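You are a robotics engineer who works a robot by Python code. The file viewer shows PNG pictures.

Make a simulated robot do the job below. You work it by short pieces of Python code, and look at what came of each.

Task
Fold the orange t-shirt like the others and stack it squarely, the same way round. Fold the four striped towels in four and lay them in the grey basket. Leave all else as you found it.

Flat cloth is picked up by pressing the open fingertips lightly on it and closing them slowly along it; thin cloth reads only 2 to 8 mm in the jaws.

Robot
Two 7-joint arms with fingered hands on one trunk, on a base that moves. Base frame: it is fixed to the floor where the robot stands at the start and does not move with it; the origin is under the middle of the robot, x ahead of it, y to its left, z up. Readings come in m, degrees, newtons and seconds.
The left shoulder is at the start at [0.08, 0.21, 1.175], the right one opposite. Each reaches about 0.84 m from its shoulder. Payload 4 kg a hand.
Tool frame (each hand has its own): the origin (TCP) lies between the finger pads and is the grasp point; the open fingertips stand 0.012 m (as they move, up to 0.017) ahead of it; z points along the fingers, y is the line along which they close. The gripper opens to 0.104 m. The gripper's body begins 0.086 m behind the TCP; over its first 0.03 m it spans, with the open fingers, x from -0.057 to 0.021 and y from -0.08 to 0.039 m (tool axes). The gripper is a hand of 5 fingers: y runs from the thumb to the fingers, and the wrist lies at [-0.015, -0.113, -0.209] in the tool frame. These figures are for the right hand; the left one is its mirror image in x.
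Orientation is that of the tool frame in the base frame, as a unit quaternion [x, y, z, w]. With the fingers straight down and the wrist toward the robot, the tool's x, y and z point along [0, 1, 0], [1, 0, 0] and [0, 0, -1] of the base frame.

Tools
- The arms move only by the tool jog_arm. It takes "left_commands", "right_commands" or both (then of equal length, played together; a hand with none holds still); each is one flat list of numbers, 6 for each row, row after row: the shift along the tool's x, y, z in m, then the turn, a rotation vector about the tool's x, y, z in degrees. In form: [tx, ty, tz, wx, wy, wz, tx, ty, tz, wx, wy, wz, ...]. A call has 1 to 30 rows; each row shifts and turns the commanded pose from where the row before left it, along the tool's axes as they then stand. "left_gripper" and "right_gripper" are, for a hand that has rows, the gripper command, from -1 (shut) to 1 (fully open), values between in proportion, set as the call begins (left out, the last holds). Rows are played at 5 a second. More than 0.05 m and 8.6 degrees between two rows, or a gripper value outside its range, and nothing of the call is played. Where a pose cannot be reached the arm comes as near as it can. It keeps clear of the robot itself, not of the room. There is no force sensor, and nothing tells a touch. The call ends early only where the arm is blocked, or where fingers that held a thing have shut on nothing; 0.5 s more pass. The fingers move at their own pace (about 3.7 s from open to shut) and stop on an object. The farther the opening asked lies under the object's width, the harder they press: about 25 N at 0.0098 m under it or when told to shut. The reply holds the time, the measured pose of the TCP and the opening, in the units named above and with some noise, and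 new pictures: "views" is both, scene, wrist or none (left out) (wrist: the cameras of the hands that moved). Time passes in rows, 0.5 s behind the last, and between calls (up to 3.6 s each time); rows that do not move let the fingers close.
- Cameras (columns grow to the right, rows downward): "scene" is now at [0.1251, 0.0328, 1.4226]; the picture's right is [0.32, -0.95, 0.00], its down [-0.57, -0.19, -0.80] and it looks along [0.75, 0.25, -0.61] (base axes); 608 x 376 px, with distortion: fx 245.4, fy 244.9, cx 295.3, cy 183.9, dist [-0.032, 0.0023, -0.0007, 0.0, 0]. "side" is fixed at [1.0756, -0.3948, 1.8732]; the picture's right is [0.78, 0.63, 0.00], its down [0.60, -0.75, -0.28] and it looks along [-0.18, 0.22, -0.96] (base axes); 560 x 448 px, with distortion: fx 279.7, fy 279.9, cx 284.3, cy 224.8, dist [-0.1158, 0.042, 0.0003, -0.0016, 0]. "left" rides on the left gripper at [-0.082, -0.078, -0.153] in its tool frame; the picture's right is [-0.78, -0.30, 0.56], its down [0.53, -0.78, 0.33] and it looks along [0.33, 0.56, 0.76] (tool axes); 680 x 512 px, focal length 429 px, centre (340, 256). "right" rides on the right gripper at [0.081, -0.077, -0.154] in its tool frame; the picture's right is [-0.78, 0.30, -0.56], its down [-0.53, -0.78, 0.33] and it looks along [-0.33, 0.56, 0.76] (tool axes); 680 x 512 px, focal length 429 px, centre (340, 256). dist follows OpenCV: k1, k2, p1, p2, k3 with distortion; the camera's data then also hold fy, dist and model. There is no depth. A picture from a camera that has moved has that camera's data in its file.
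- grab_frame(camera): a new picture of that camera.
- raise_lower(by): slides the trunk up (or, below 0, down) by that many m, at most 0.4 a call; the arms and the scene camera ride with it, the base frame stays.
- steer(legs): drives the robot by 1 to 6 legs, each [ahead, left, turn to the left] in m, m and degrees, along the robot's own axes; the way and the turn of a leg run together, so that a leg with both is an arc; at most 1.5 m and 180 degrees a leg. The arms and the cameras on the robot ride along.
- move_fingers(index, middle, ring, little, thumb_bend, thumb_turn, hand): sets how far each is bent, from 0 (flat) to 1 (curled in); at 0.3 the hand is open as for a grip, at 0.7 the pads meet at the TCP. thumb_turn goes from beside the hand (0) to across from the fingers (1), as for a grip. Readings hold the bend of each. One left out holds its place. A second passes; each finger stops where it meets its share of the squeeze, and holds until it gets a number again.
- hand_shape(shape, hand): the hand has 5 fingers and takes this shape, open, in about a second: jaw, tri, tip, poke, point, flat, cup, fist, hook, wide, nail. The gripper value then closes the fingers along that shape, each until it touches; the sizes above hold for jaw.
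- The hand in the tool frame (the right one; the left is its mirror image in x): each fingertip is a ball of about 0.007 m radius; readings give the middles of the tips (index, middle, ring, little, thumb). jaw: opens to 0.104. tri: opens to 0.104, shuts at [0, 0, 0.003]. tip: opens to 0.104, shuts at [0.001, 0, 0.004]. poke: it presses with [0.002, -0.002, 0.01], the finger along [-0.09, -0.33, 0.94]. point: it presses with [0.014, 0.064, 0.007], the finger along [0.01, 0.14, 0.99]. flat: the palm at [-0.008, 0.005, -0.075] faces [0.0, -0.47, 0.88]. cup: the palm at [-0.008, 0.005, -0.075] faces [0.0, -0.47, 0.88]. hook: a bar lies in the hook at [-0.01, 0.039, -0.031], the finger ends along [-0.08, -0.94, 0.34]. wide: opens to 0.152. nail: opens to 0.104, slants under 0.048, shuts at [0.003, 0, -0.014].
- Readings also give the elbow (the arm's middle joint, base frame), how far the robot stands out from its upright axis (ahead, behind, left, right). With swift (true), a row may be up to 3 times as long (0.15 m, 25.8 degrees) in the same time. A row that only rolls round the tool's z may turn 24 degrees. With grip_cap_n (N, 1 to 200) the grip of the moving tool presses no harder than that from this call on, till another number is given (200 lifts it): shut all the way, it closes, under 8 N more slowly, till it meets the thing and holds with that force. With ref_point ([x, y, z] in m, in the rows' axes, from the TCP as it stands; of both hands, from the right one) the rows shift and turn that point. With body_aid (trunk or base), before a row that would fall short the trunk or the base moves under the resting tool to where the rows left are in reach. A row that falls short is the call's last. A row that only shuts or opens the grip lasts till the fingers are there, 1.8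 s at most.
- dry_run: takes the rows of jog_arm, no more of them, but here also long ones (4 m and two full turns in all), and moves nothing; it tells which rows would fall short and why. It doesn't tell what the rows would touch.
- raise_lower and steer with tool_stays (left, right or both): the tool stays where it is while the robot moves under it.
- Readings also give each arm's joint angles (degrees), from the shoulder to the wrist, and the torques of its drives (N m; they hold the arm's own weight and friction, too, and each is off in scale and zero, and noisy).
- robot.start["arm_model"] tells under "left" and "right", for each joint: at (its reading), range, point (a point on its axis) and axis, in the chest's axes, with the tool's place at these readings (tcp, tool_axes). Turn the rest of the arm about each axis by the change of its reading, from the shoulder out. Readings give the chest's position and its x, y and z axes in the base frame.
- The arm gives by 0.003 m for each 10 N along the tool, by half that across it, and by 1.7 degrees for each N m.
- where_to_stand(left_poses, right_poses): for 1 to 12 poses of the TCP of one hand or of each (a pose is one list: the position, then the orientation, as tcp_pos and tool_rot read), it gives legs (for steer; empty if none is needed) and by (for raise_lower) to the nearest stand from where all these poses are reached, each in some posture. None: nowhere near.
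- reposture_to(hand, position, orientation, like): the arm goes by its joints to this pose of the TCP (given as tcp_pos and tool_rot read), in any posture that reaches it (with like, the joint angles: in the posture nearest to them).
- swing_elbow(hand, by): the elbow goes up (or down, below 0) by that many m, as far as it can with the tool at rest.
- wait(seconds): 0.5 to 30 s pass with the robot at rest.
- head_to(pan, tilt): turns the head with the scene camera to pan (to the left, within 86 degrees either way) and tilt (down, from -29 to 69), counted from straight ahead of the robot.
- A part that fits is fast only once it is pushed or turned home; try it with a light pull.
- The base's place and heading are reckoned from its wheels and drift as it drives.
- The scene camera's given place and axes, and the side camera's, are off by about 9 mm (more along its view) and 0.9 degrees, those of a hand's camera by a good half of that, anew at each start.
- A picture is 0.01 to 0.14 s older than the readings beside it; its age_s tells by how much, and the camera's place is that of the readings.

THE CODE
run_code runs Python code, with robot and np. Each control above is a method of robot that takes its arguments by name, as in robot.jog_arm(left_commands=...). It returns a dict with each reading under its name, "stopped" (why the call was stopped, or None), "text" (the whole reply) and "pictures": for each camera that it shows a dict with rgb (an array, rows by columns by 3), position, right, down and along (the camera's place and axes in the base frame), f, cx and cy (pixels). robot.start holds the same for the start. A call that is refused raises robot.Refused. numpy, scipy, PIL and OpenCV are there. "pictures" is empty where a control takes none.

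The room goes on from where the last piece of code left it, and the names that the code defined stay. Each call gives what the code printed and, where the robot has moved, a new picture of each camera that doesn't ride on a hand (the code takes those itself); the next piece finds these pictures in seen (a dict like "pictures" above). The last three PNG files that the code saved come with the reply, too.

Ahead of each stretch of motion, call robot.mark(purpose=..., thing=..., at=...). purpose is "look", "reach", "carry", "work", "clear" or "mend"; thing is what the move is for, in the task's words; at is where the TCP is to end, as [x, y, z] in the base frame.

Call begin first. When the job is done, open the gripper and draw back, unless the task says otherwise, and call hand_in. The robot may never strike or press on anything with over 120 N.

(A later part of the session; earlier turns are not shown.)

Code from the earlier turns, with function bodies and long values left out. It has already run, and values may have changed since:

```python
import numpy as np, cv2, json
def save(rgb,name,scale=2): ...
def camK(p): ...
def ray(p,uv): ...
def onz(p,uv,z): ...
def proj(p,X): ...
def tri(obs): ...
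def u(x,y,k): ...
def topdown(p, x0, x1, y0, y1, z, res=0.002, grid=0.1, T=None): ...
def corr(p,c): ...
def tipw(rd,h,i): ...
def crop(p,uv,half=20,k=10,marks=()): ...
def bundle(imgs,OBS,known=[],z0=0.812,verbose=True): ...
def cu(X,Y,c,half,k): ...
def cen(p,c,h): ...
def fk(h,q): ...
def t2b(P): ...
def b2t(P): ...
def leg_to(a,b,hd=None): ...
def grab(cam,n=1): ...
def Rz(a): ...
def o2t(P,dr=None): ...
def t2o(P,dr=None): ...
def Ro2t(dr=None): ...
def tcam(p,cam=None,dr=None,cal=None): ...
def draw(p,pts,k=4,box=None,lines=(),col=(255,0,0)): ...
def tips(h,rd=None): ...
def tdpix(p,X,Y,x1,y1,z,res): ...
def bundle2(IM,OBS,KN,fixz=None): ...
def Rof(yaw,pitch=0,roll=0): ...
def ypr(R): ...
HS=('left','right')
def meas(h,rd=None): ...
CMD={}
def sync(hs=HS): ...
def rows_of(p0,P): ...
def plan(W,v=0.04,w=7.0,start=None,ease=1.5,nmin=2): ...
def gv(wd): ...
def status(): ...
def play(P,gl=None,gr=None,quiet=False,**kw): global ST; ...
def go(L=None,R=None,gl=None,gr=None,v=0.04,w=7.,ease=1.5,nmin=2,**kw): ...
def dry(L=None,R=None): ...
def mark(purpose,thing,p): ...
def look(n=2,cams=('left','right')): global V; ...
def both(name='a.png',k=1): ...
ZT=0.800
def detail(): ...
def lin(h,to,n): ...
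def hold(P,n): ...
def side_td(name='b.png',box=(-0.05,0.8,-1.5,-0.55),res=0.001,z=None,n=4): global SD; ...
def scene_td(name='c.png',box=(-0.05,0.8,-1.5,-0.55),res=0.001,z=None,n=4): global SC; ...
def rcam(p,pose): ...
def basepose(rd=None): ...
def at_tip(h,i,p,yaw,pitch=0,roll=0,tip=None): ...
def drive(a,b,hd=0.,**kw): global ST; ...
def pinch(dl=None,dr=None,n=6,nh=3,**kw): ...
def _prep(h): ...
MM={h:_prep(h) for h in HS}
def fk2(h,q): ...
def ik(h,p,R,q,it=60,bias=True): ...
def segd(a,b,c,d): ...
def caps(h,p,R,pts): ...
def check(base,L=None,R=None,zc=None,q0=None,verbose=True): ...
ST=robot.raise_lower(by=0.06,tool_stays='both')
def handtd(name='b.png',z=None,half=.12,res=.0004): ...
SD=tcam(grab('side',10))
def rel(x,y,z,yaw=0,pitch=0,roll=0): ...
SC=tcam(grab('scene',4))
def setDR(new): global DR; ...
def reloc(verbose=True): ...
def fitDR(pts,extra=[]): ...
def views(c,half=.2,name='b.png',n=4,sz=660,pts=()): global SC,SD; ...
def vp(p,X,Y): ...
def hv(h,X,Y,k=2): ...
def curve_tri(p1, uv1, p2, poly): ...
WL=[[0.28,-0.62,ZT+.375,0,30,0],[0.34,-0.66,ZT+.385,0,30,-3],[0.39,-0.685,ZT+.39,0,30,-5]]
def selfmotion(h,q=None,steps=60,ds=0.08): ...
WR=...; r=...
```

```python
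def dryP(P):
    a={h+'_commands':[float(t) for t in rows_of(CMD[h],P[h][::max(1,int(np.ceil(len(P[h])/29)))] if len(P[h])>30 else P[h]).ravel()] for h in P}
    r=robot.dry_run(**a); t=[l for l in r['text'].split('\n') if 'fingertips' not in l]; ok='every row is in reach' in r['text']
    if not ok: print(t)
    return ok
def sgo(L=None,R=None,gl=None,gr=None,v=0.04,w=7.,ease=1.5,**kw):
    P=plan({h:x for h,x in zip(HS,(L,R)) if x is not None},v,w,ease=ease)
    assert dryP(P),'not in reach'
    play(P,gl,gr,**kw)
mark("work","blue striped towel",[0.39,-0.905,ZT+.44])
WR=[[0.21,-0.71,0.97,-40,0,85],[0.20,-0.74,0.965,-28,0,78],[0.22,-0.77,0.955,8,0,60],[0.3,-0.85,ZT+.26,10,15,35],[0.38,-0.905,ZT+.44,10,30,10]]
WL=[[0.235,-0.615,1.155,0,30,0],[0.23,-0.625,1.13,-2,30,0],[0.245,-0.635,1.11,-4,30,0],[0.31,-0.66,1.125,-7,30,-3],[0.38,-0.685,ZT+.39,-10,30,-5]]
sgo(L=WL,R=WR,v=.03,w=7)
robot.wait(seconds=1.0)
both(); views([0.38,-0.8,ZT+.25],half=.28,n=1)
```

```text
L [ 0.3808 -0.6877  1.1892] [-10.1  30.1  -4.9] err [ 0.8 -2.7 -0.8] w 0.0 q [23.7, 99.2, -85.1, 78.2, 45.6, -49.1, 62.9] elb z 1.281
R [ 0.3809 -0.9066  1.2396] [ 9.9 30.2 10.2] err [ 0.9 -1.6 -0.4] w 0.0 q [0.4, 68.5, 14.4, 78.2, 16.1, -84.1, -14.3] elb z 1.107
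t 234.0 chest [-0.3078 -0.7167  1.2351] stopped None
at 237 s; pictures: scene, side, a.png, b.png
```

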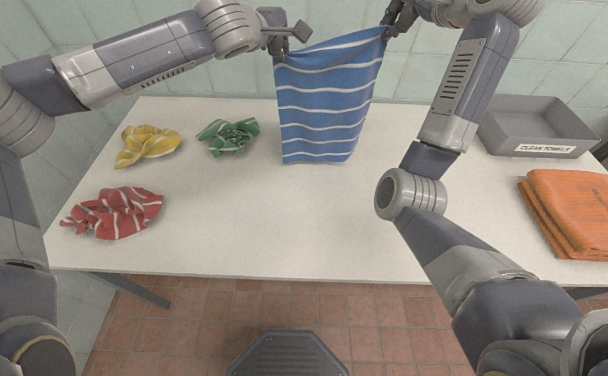

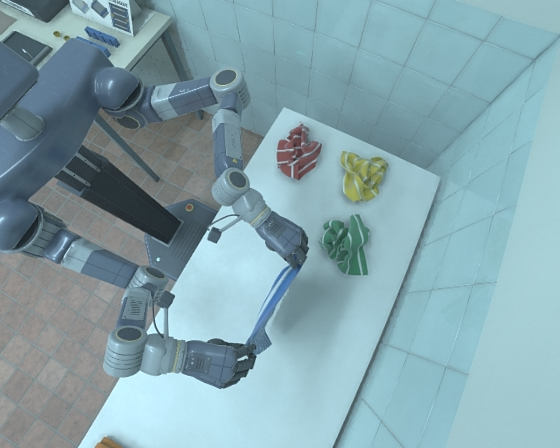

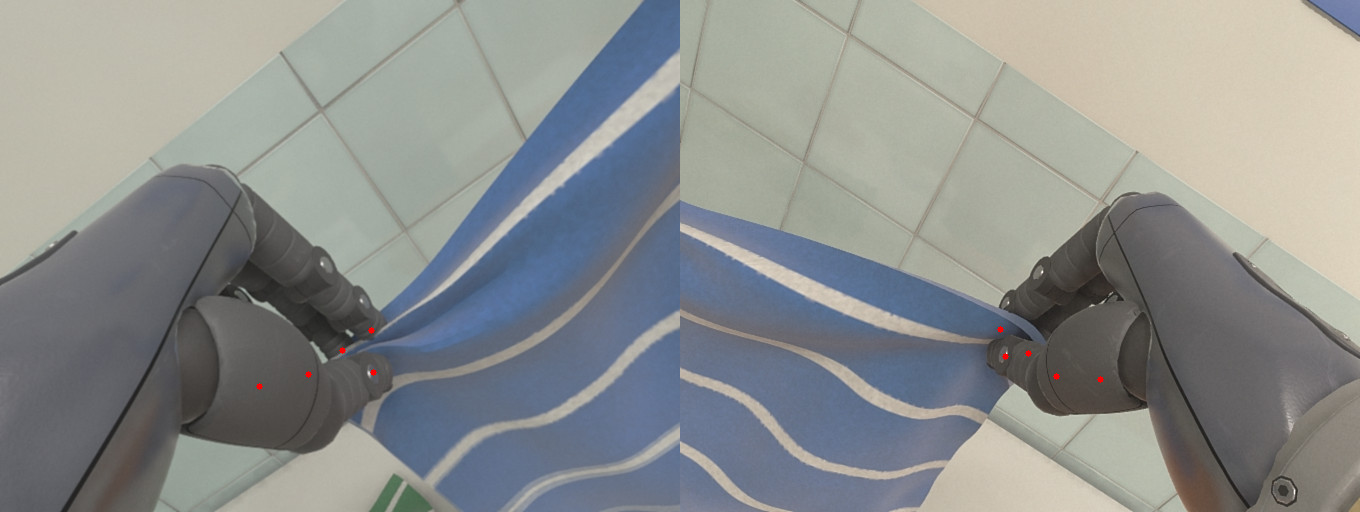

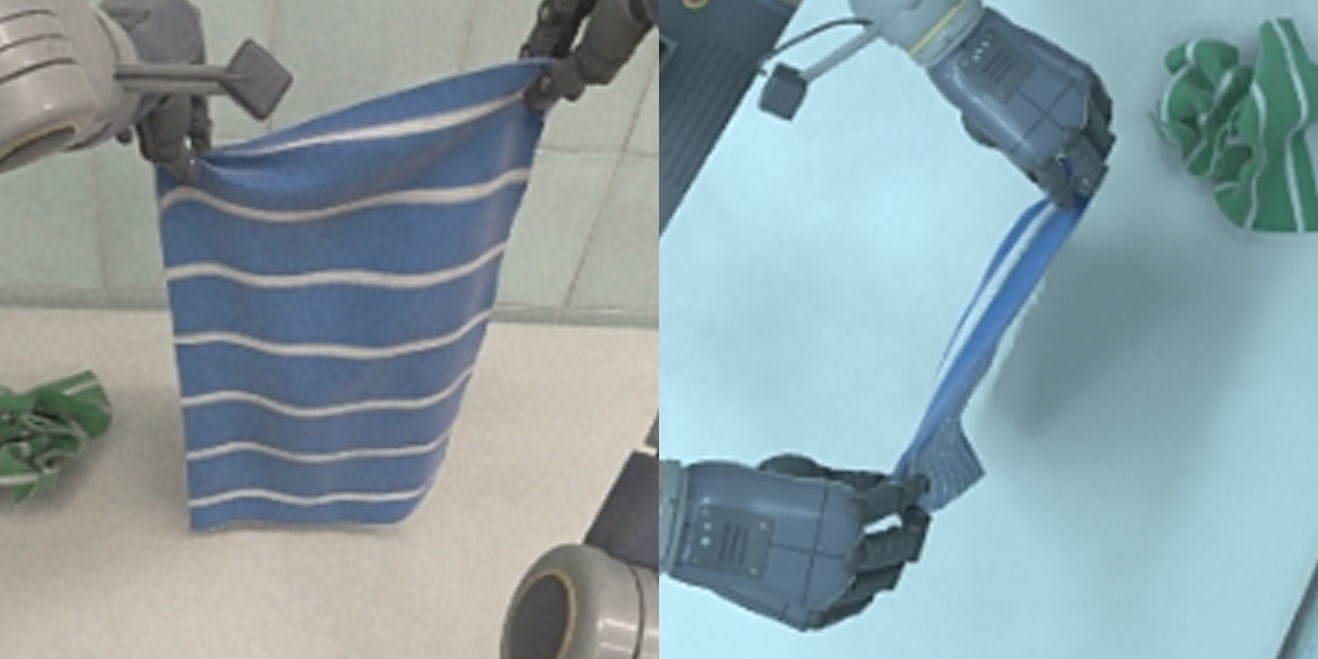

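```python
WL=[[0.405,-0.68,ZT+.365,-5,28,-3],[0.375,-0.68,ZT+.325,-5,28,0],[0.14,-0.68,ZT+.13,-5,20,0]]
WR=[[0.405,-0.915,ZT+.413,-3,28,5],[0.375,-0.915,ZT+.373,-3,28,0],[0.14,-0.915,ZT+.178,-2,20,0]]
sgo(L=WL,R=WR,v=[.015,.018,.022])
both(); side_td('b.png',box=(0.0,0.6,-1.1,-0.5),res=.0007,n=2); scene_td('c.png',box=(0.0,0.6,-1.1,-0.5),res=.0007,n=2)
```

```text
L [ 0.1408 -0.6836  0.9301] [-5.4 20.4  0.1] err [ 0.8 -3.6  0.1] w 0.0 q [25.4, 71.7, -115.7, 115.6, 3.7, -84.3, 102.4] elb z 1.149
R [ 0.1411 -0.914   0.9768] [-1.9 20.4  0.1] err [ 1.1  1.  -1.2] w 0.0 q [-7.2, -3.5, 7.2, 130.7, -2.0, -69.8, 2.5] elb z 0.937
t 241.8 chest [-0.3097 -0.7166  1.2347] stopped None
at 242 s; pictures: scene, side, a.png, b.png, c.png
```

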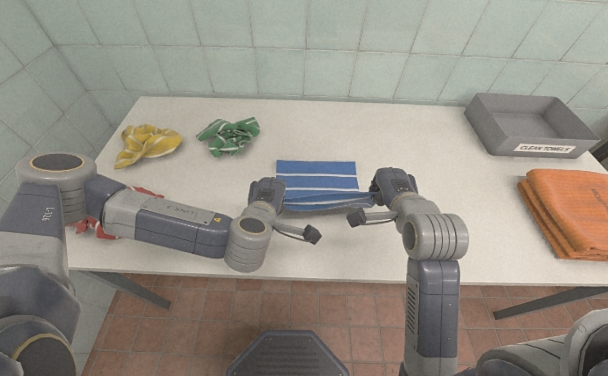

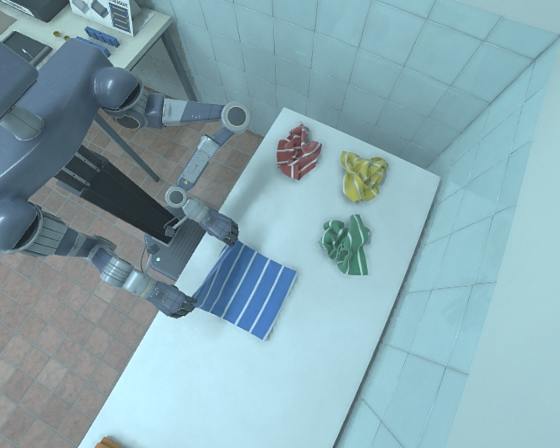

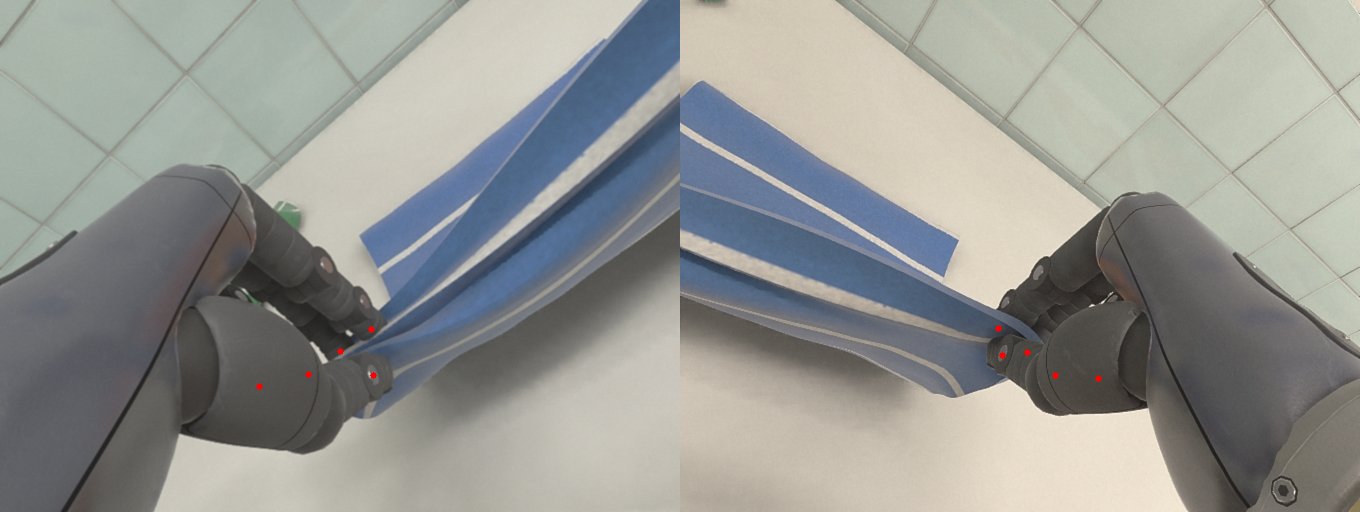

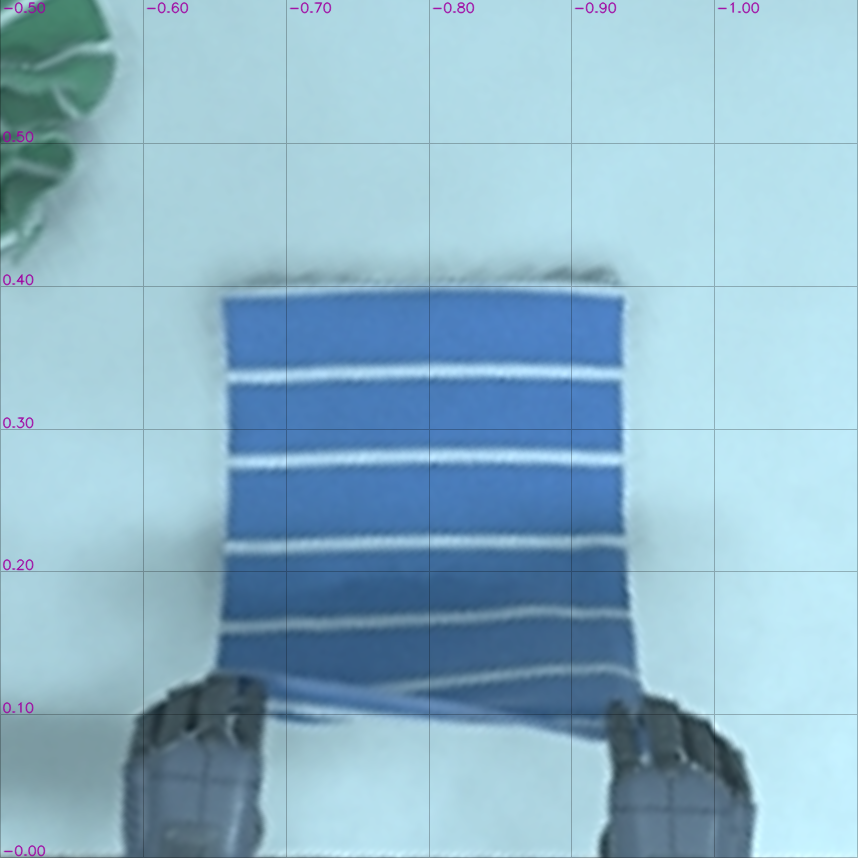

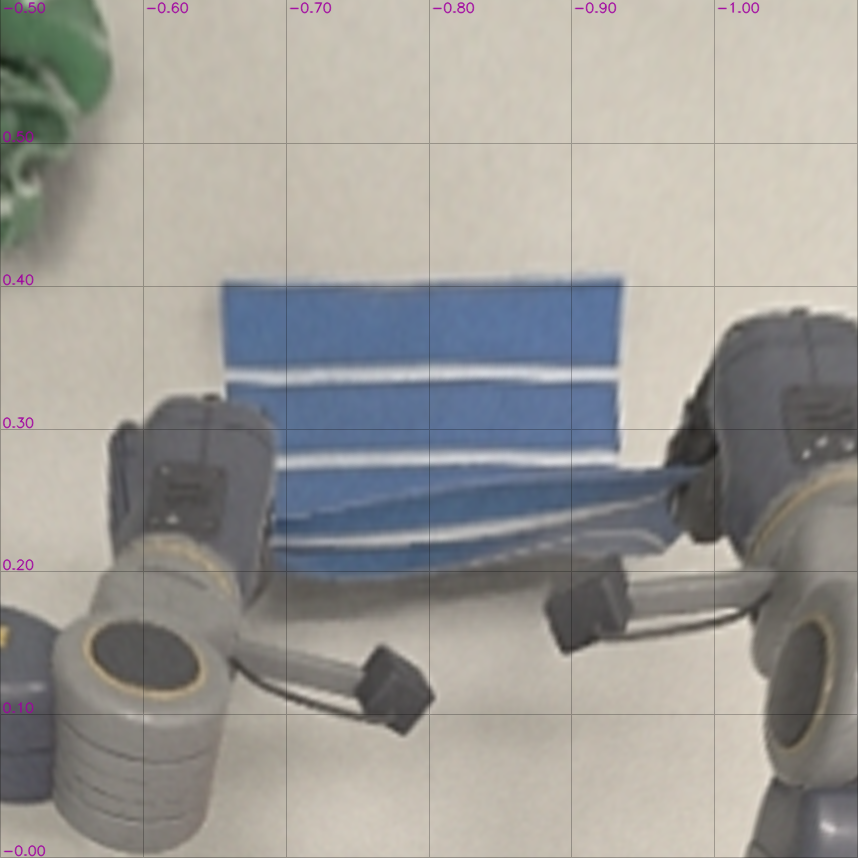

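```python
sgo(L=[[0.08,-0.68,ZT+.13,-5,15,0]],R=[[0.08,-0.915,ZT+.175,-2,15,0]],v=.015)
both(); side_td('b.png',box=(0.0,0.6,-1.1,-0.5),res=.0007,n=2); scene_td('c.png',box=(0.0,0.6,-1.1,-0.5),res=.0007,n=2)
```

```text
L [ 0.0811 -0.6829  0.9301] [-4.9 15.3 -0.2] err [ 1.1 -2.9  0.1] w 0.0 q [24.0, 68.9, -115.9, 123.4, 6.8, -93.5, 103.3] elb z 1.135
R [ 0.0814 -0.914   0.9743] [-2.  15.2  0.2] err [ 1.4  1.  -0.7] w 0.0 q [-7.3, -11.3, 6.8, 139.8, -1.7, -76.3, 3.6] elb z 0.944
t 243.7 chest [-0.3101 -0.7166  1.2346] stopped None
at 244 s; pictures: scene, side, a.png, b.png, c.png
```

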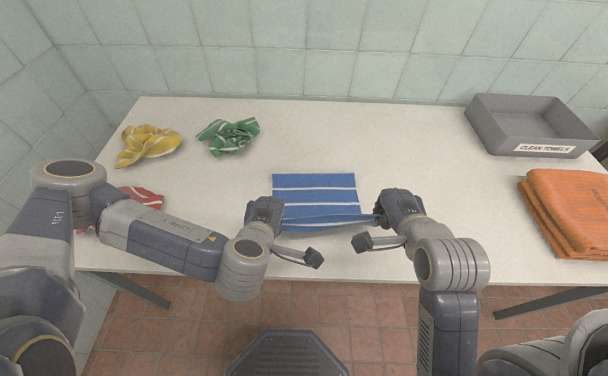

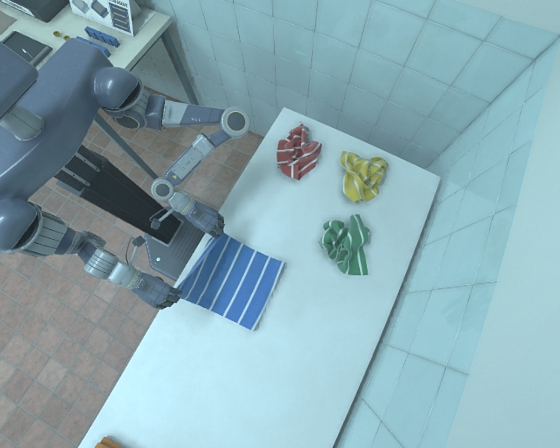

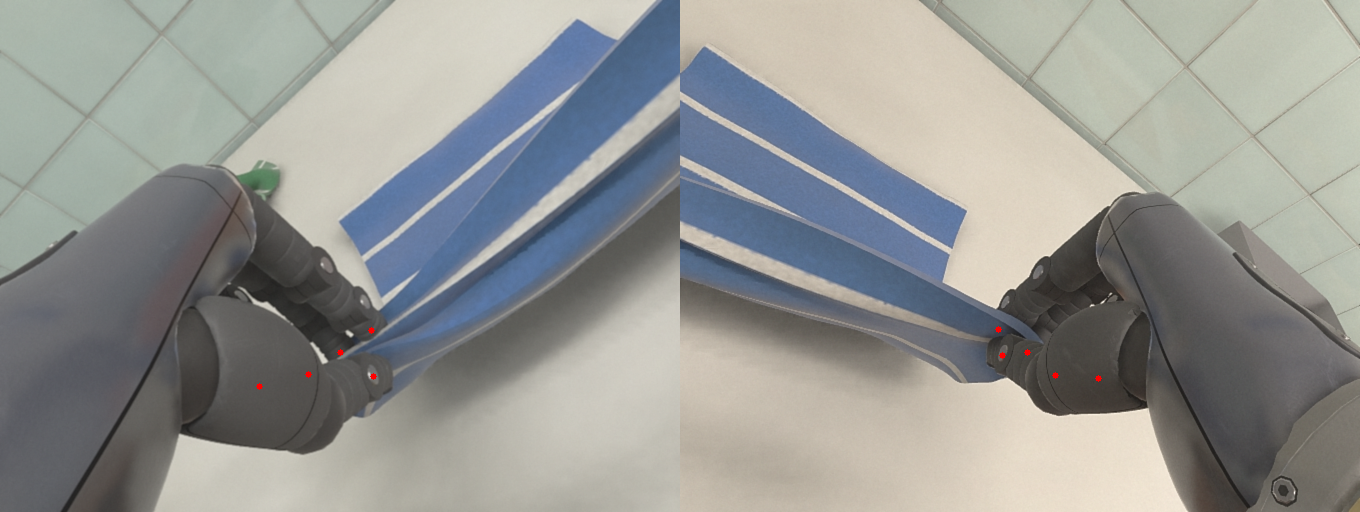

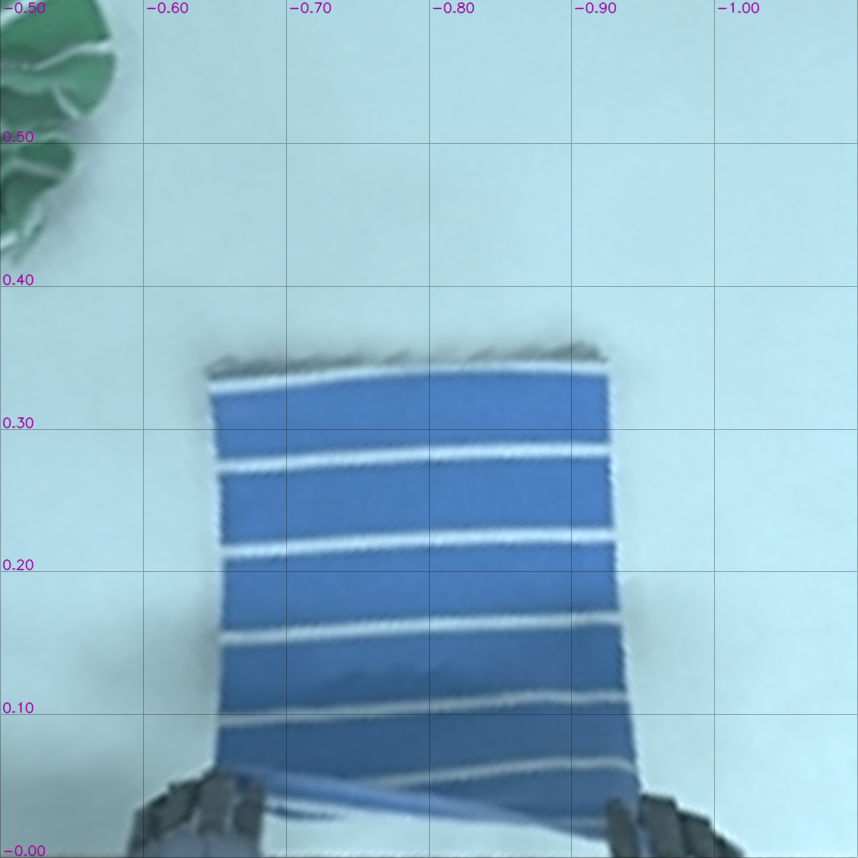

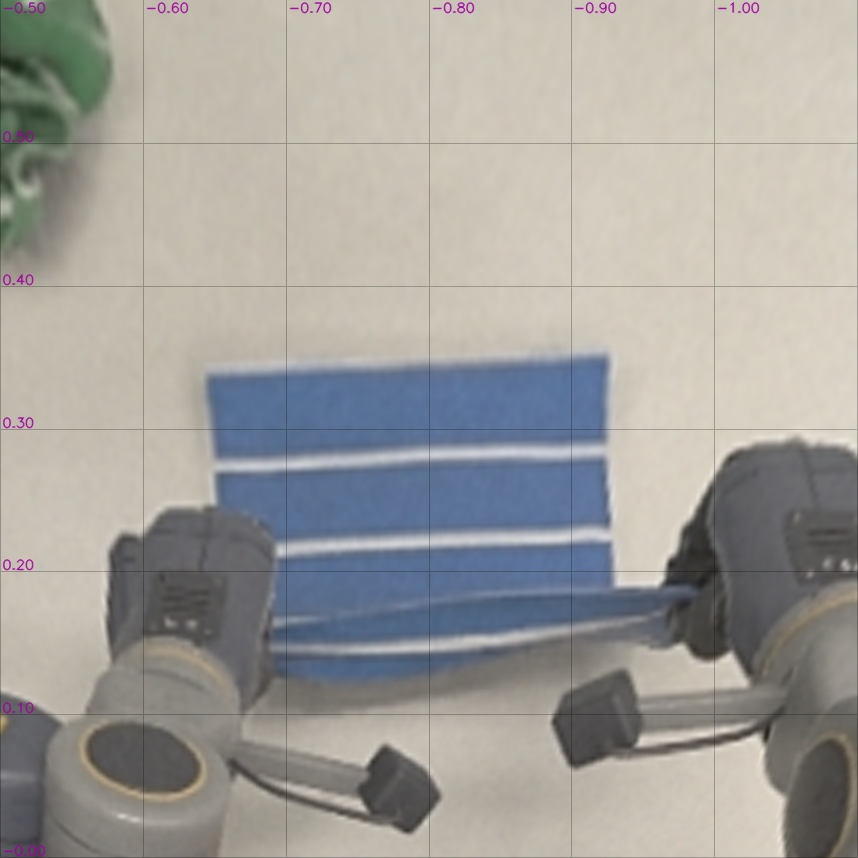

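```python
mark("mend","blue striped towel",[0.45,-0.68,ZT+.375])
sgo(L=[[0.27,-0.68,ZT+.27,-5,22,0],[0.44,-0.68,ZT+.385,-5,25,0]],R=[[0.27,-0.915,ZT+.318,-3,22,0],[0.44,-0.915,ZT+.433,-3,25,0]],v=.028,ease=3)
ST=robot.wait(seconds=1.0)
views([0.44,-0.8,ZT+.2],half=.28,n=1)
```

```text
L [ 0.4405 -0.6849  1.1841] [-5.2 24.9 -0.2] err [ 0.5 -4.9 -0.9] w 0.0 q [10.4, 97.7, -82.0, 55.6, 48.1, -54.7, 50.5] elb z 1.272
R [ 0.441  -0.914   1.2311] [-2.9 24.7  0.1] err [ 1.   1.  -1.9] w 0.0 q [-3.0, 75.9, 5.7, 61.6, -7.2, -75.3, -0.5] elb z 1.143
t 248.0 chest [-0.3075 -0.7167  1.2346] stopped None
at 251 s; pictures: scene, side, b.png
```

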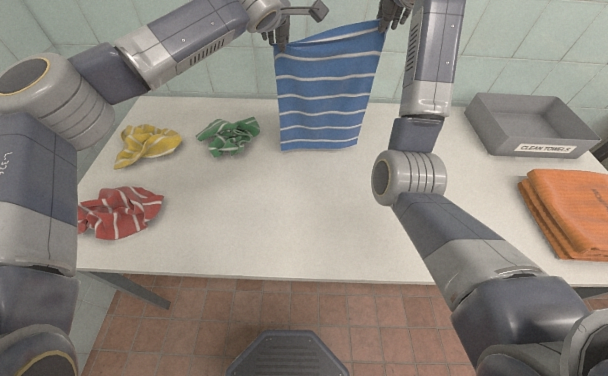

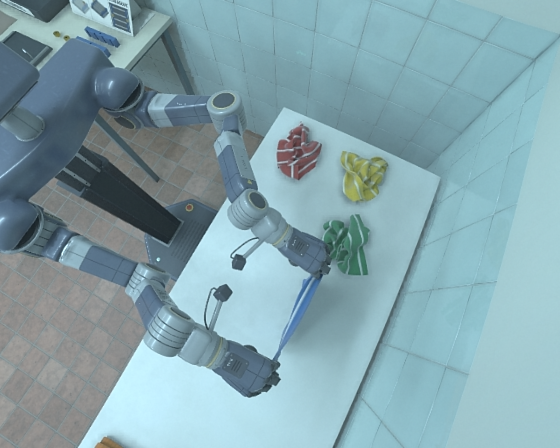

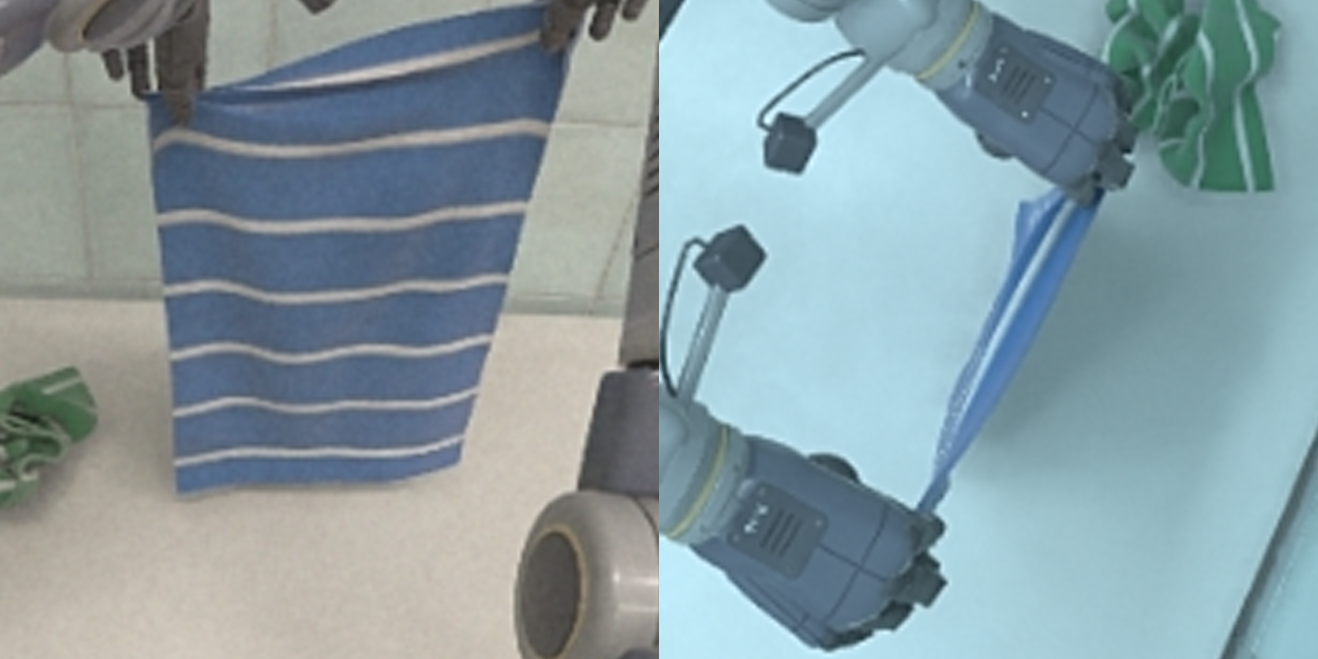

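```python
X,e=tri([vp(SC,177,496),vp(SD,1022,201)]); print(X,e)
zt=CMD['left'][2]-(X[2]-ZT); print('touch at',zt-ZT)
zt=min(zt,ZT+.35)
mark("work","blue striped towel",[0.14,-0.68,ZT+.15])
WL=[[0.43,-0.68,zt+.006,-5,25,0],[0.36,-0.68,zt-.022,-5,25,0],[0.29,-0.68,zt-.07,-5,25,0],[0.14,-0.68,ZT+.15,-5,20,0]]
WR=[[x[0],-0.915,x[2]+.05,-3,x[4],0] for x in WL]
sgo(L=WL,R=WR,v=[.012,.018,.022,.024])
both(); side_td('b.png',box=(0.0,0.6,-1.1,-0.5),res=.0007,n=2); scene_td('c.png',box=(0.0,0.6,-1.1,-0.5),res=.0007,n=2)
```

```text
[ 0.4164 -0.6724  0.8342] [0.0006, 0.0006]
touch at 0.35077042663873614
L [ 0.1405 -0.6835  0.9497] [-5.2 20.1  0. ] err [ 0.5 -3.5 -0.3] w 0.0 q [26.3, 71.3, -111.4, 117.6, 5.7, -86.0, 98.2] elb z 1.146
R [ 0.1409 -0.913   0.9995] [-2.9 20.2  0.3] err [ 0.9  2.  -0.5] w 0.0 q [-8.0, 1.2, 7.0, 132.6, -4.0, -76.5, 3.4] elb z 0.935
t 256.9 chest [-0.3097 -0.7165  1.2353] stopped None
at 258 s; pictures: scene, side, a.png, b.png, c.png
```

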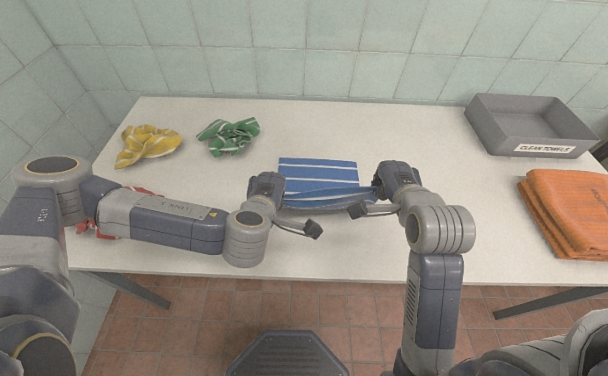

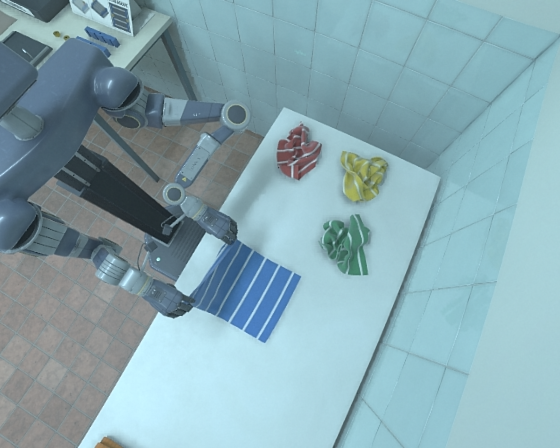

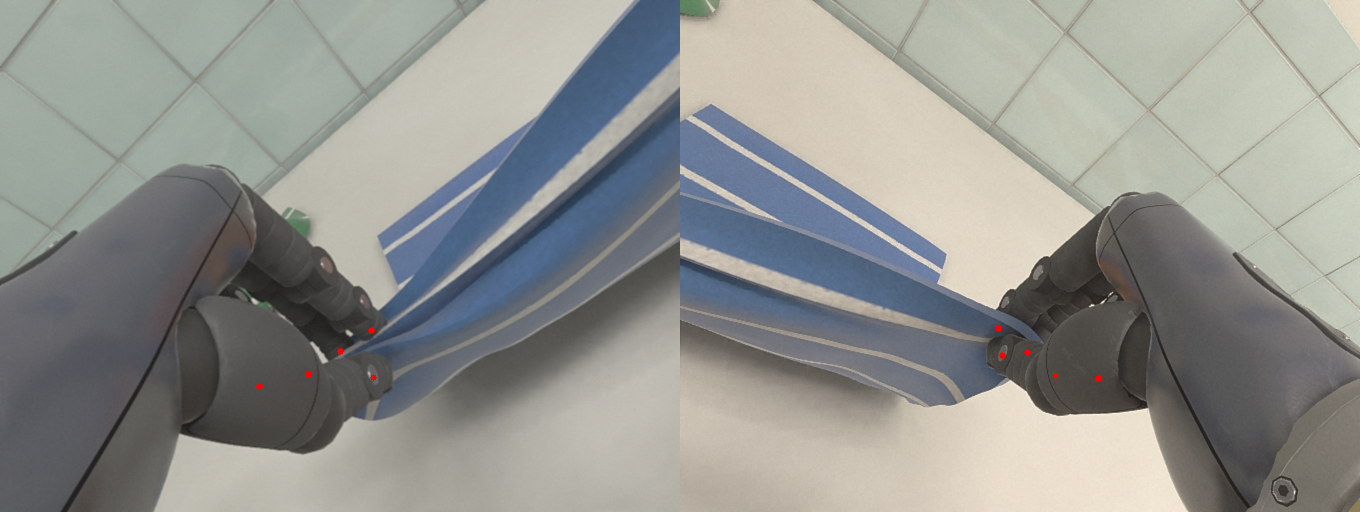

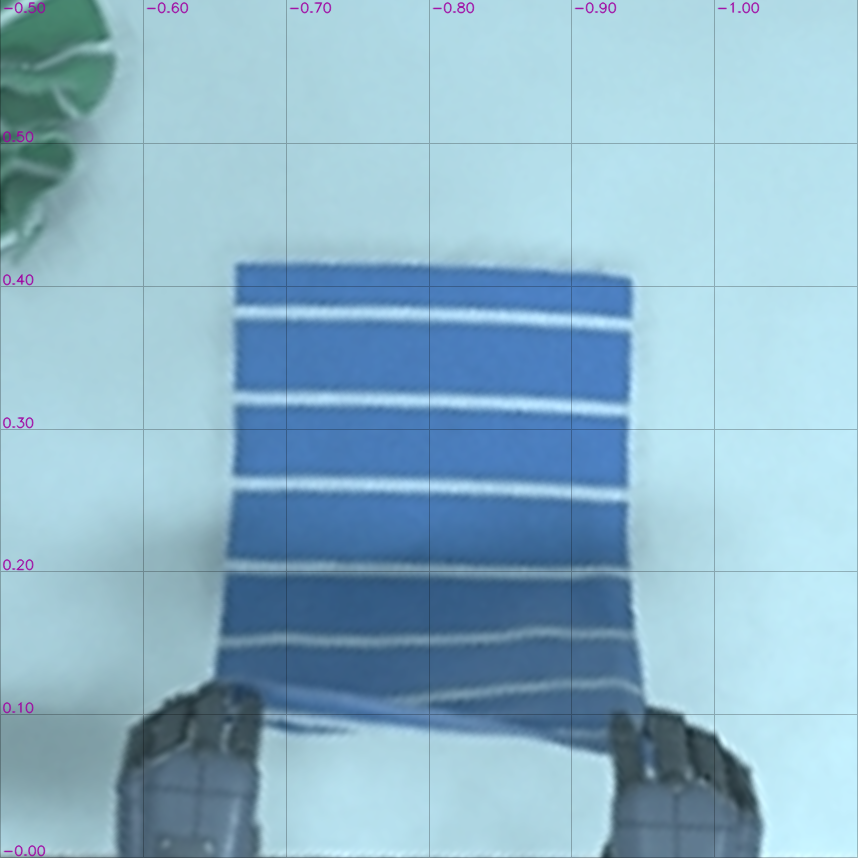

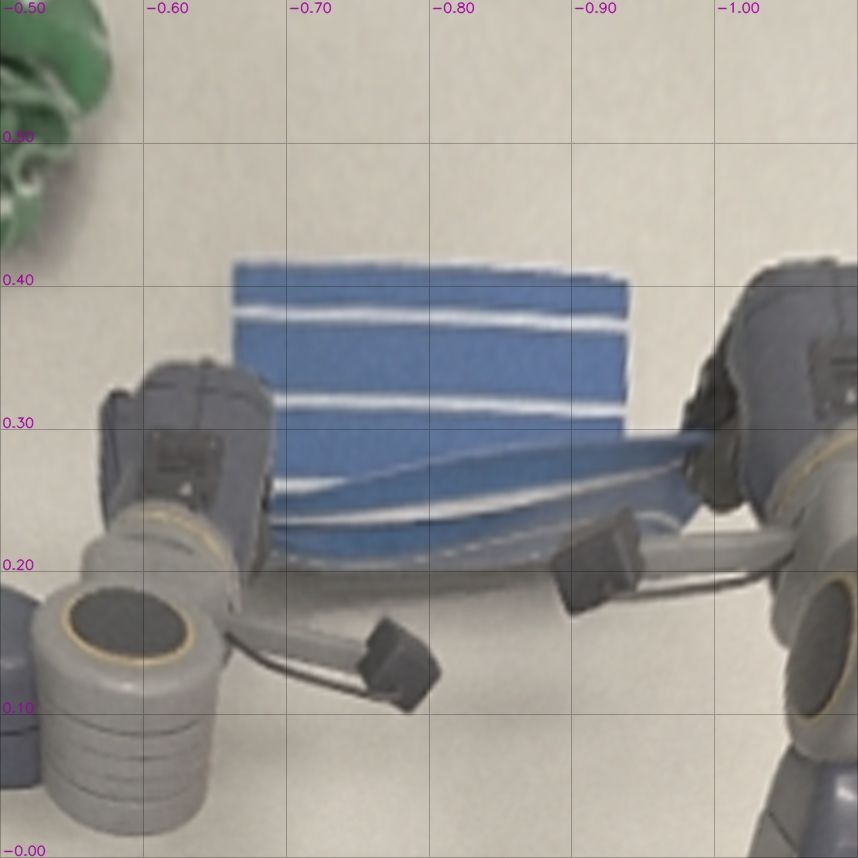

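```python
mark("work","blue striped towel",[0.33,-0.69,ZT+.028])
WL=[[0.21,-0.684,ZT+.13,-5,10,0],[0.29,-0.688,ZT+.085,-5,-8,0],[0.326,-0.69,ZT+.032,-5,-18,0]]
WR=[[0.215,-0.917,ZT+.178,-3,8,0],[0.315,-0.92,ZT+.115,-2,-12,0],[0.369,-0.921,ZT+.032,-2,-28,0]]
sgo(L=WL,R=WR,v=[.022,.02,.014])
both(); side_td('b.png',box=(0.1,0.6,-1.1,-0.5),res=.0006,n=2,z=ZT+.008); scene_td('c.png',box=(0.1,0.6,-1.1,-0.5),res=.0006,n=2,z=ZT+.008)
```

```text
['right hand would fall short: row 18 (row 18: joint 4 at its end (1 is at the shoulder); short by 0.013 m and 2.0 degrees; the last pose is in reach with the trunk moved by -0.1 m; with body_aid the robot looks for a place from which the rows are in reach)']
Traceback (most recent call last):
  File "code70", line 5, in <module>
    sgo(L=WL,R=WR,v=[.022,.02,.014])
    ~~~^^^^^^^^^^^^^^^^^^^^^^^^^^^^^
  File "code65", line 9, in sgo
    assert dryP(P),'not in reach'
           ~~~~^^^
AssertionError: not in reach
at 258 s; pictures: scene, side
```

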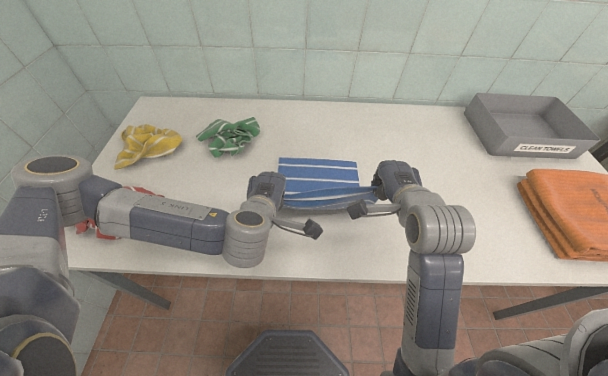

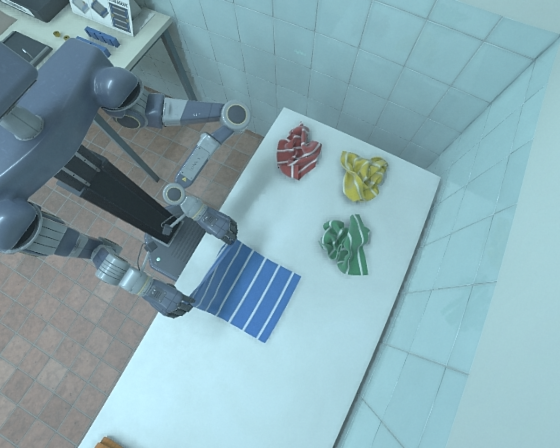

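```python
WL=[[0.21,-0.684,ZT+.13,-5,10,0],[0.29,-0.688,ZT+.085,-5,-6,0],[0.326,-0.69,ZT+.032,-5,-15,0]]
WR=[[0.215,-0.917,ZT+.178,-3,8,0],[0.315,-0.92,ZT+.115,-2,-8,0],[0.368,-0.921,ZT+.032,-2,-18,0]]
sgo(L=WL,R=WR,v=[.022,.02,.014])
both(); side_td('b.png',box=(0.1,0.6,-1.1,-0.5),res=.0006,n=2,z=ZT+.008); scene_td('c.png',box=(0.1,0.6,-1.1,-0.5),res=.0006,n=2,z=ZT+.008)
```

```text
L [ 0.3265 -0.6919  0.8309] [ -4.6 -14.9  -0. ] err [ 0.5 -1.9 -1.1] w 0.0 q [0.3, 71.6, -91.4, 36.7, 65.6, -56.3, 38.7] elb z 1.141
R [ 0.369  -0.9206  0.8306] [ -2.  -17.8   0.1] err [ 1.   0.4 -1.4] w 0.0 q [0.0, 60.0, 7.1, 26.1, -5.9, -66.6, -0.3] elb z 1.068
t 261.6 chest [-0.3078 -0.7169  1.2353] stopped None
at 262 s; pictures: scene, side, a.png, b.png, c.png
```

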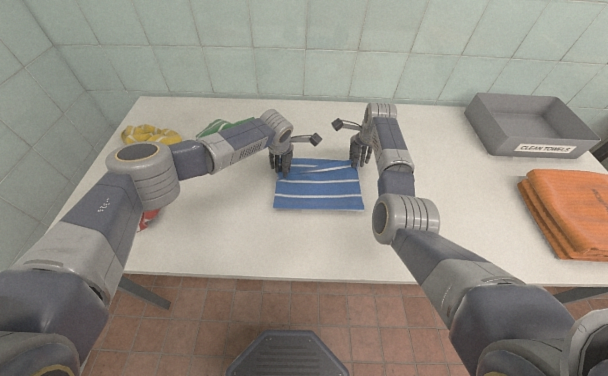

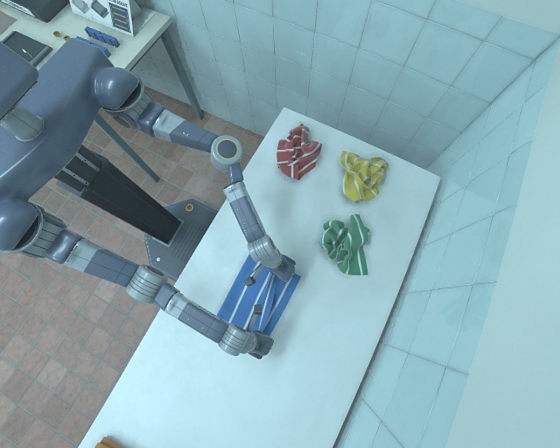

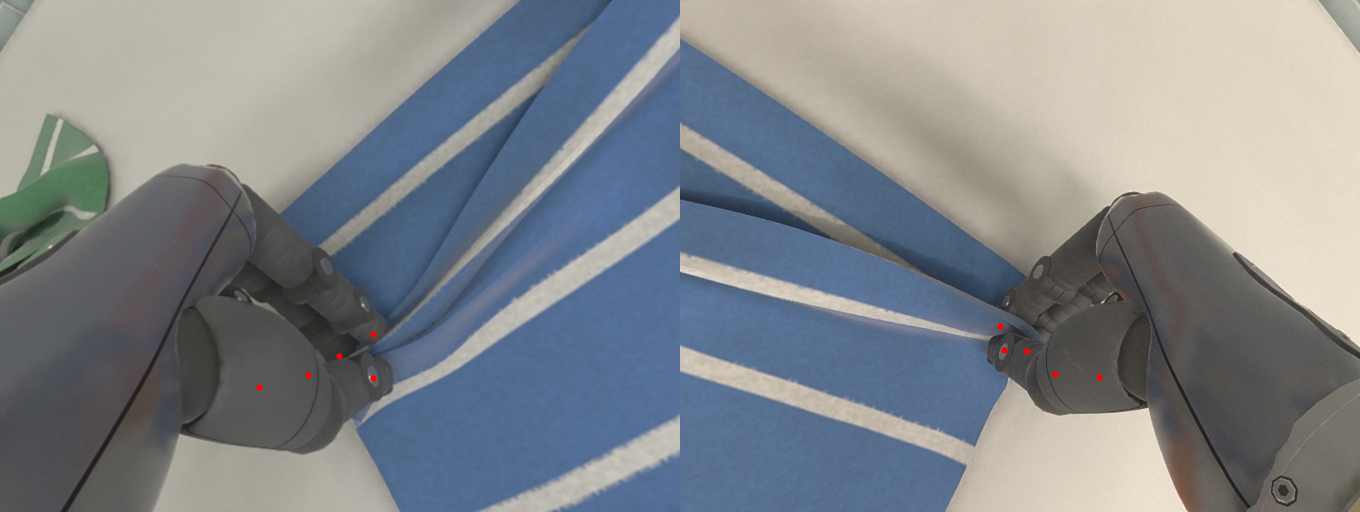

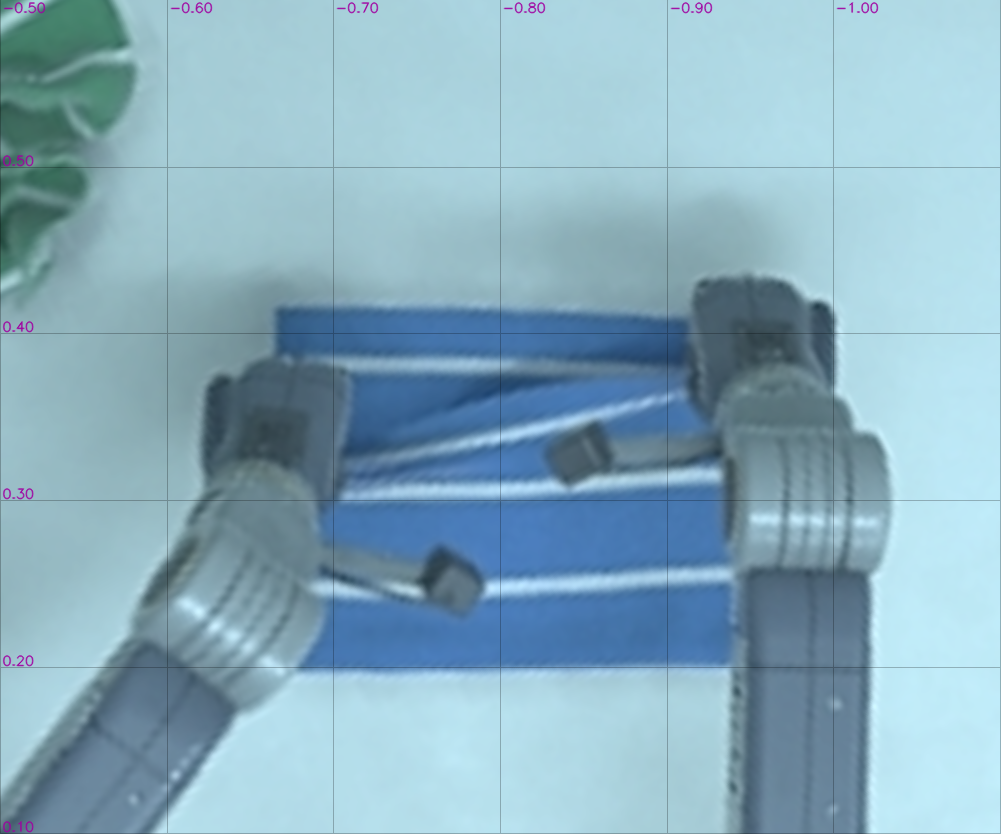

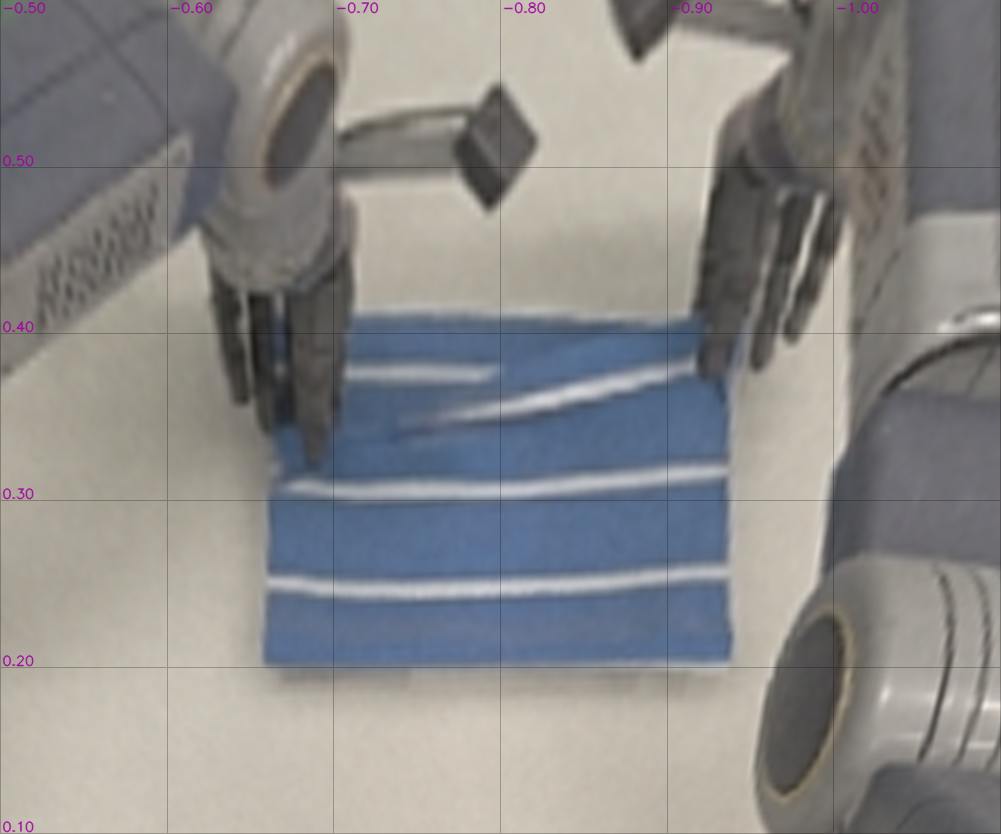

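```python
go(L=[[0.349,-0.691,ZT+.036,-5,-12,0]],R=[[0.372,-0.923,ZT+.03,-2,-18,0]],v=.008,quiet=True)
mark("clear","blue striped towel",[0.38,-0.69,ZT+.11])
PL=lin('left',[0.378,-0.692,ZT+.038,-5,-4,0],10); PR=lin('right',[0.387,-0.923,ZT+.034,-2,-10,0],10)
P=plan({'left':[[0.378,-0.685,ZT+.07,-5,0,0],[0.36,-0.64,ZT+.13,-10,0,0]],'right':[[0.387,-0.928,ZT+.07,-2,-4,0],[0.37,-0.97,ZT+.13,8,0,0]]},v=[.015,.025],start={'left':PL[-1],'right':PR[-1]})
P={'left':np.vstack([PL,P['left']]),'right':np.vstack([PR,P['right']])}
assert dryP(P)
play(P,gl=.06,gr=.035)
both(); side_td('b.png',box=(0.1,0.6,-1.1,-0.5),res=.0006,n=2,z=ZT+.008); scene_td('c.png',box=(0.1,0.6,-1.1,-0.5),res=.0006,n=2,z=ZT+.008)
```

```text
L [ 0.3608 -0.6403  0.929 ] [-9.9  0.1  0.2] err [ 0.8 -0.3 -1. ] w 0.0605 q [17.6, 80.4, -95.2, 59.4, 59.4, -50.8, 42.8] elb z 1.187
R [ 0.3708 -0.9702  0.9291] [ 8.2 -0.1  0.3] err [ 0.8 -0.2 -0.9] w 0.0357 q [5.2, 49.7, 8.9, 59.4, 6.0, -73.9, -20.4] elb z 1.026
t 267.4 chest [-0.3077 -0.7167  1.2346] stopped None
at 267 s; pictures: scene, side, a.png, b.png, c.png
```

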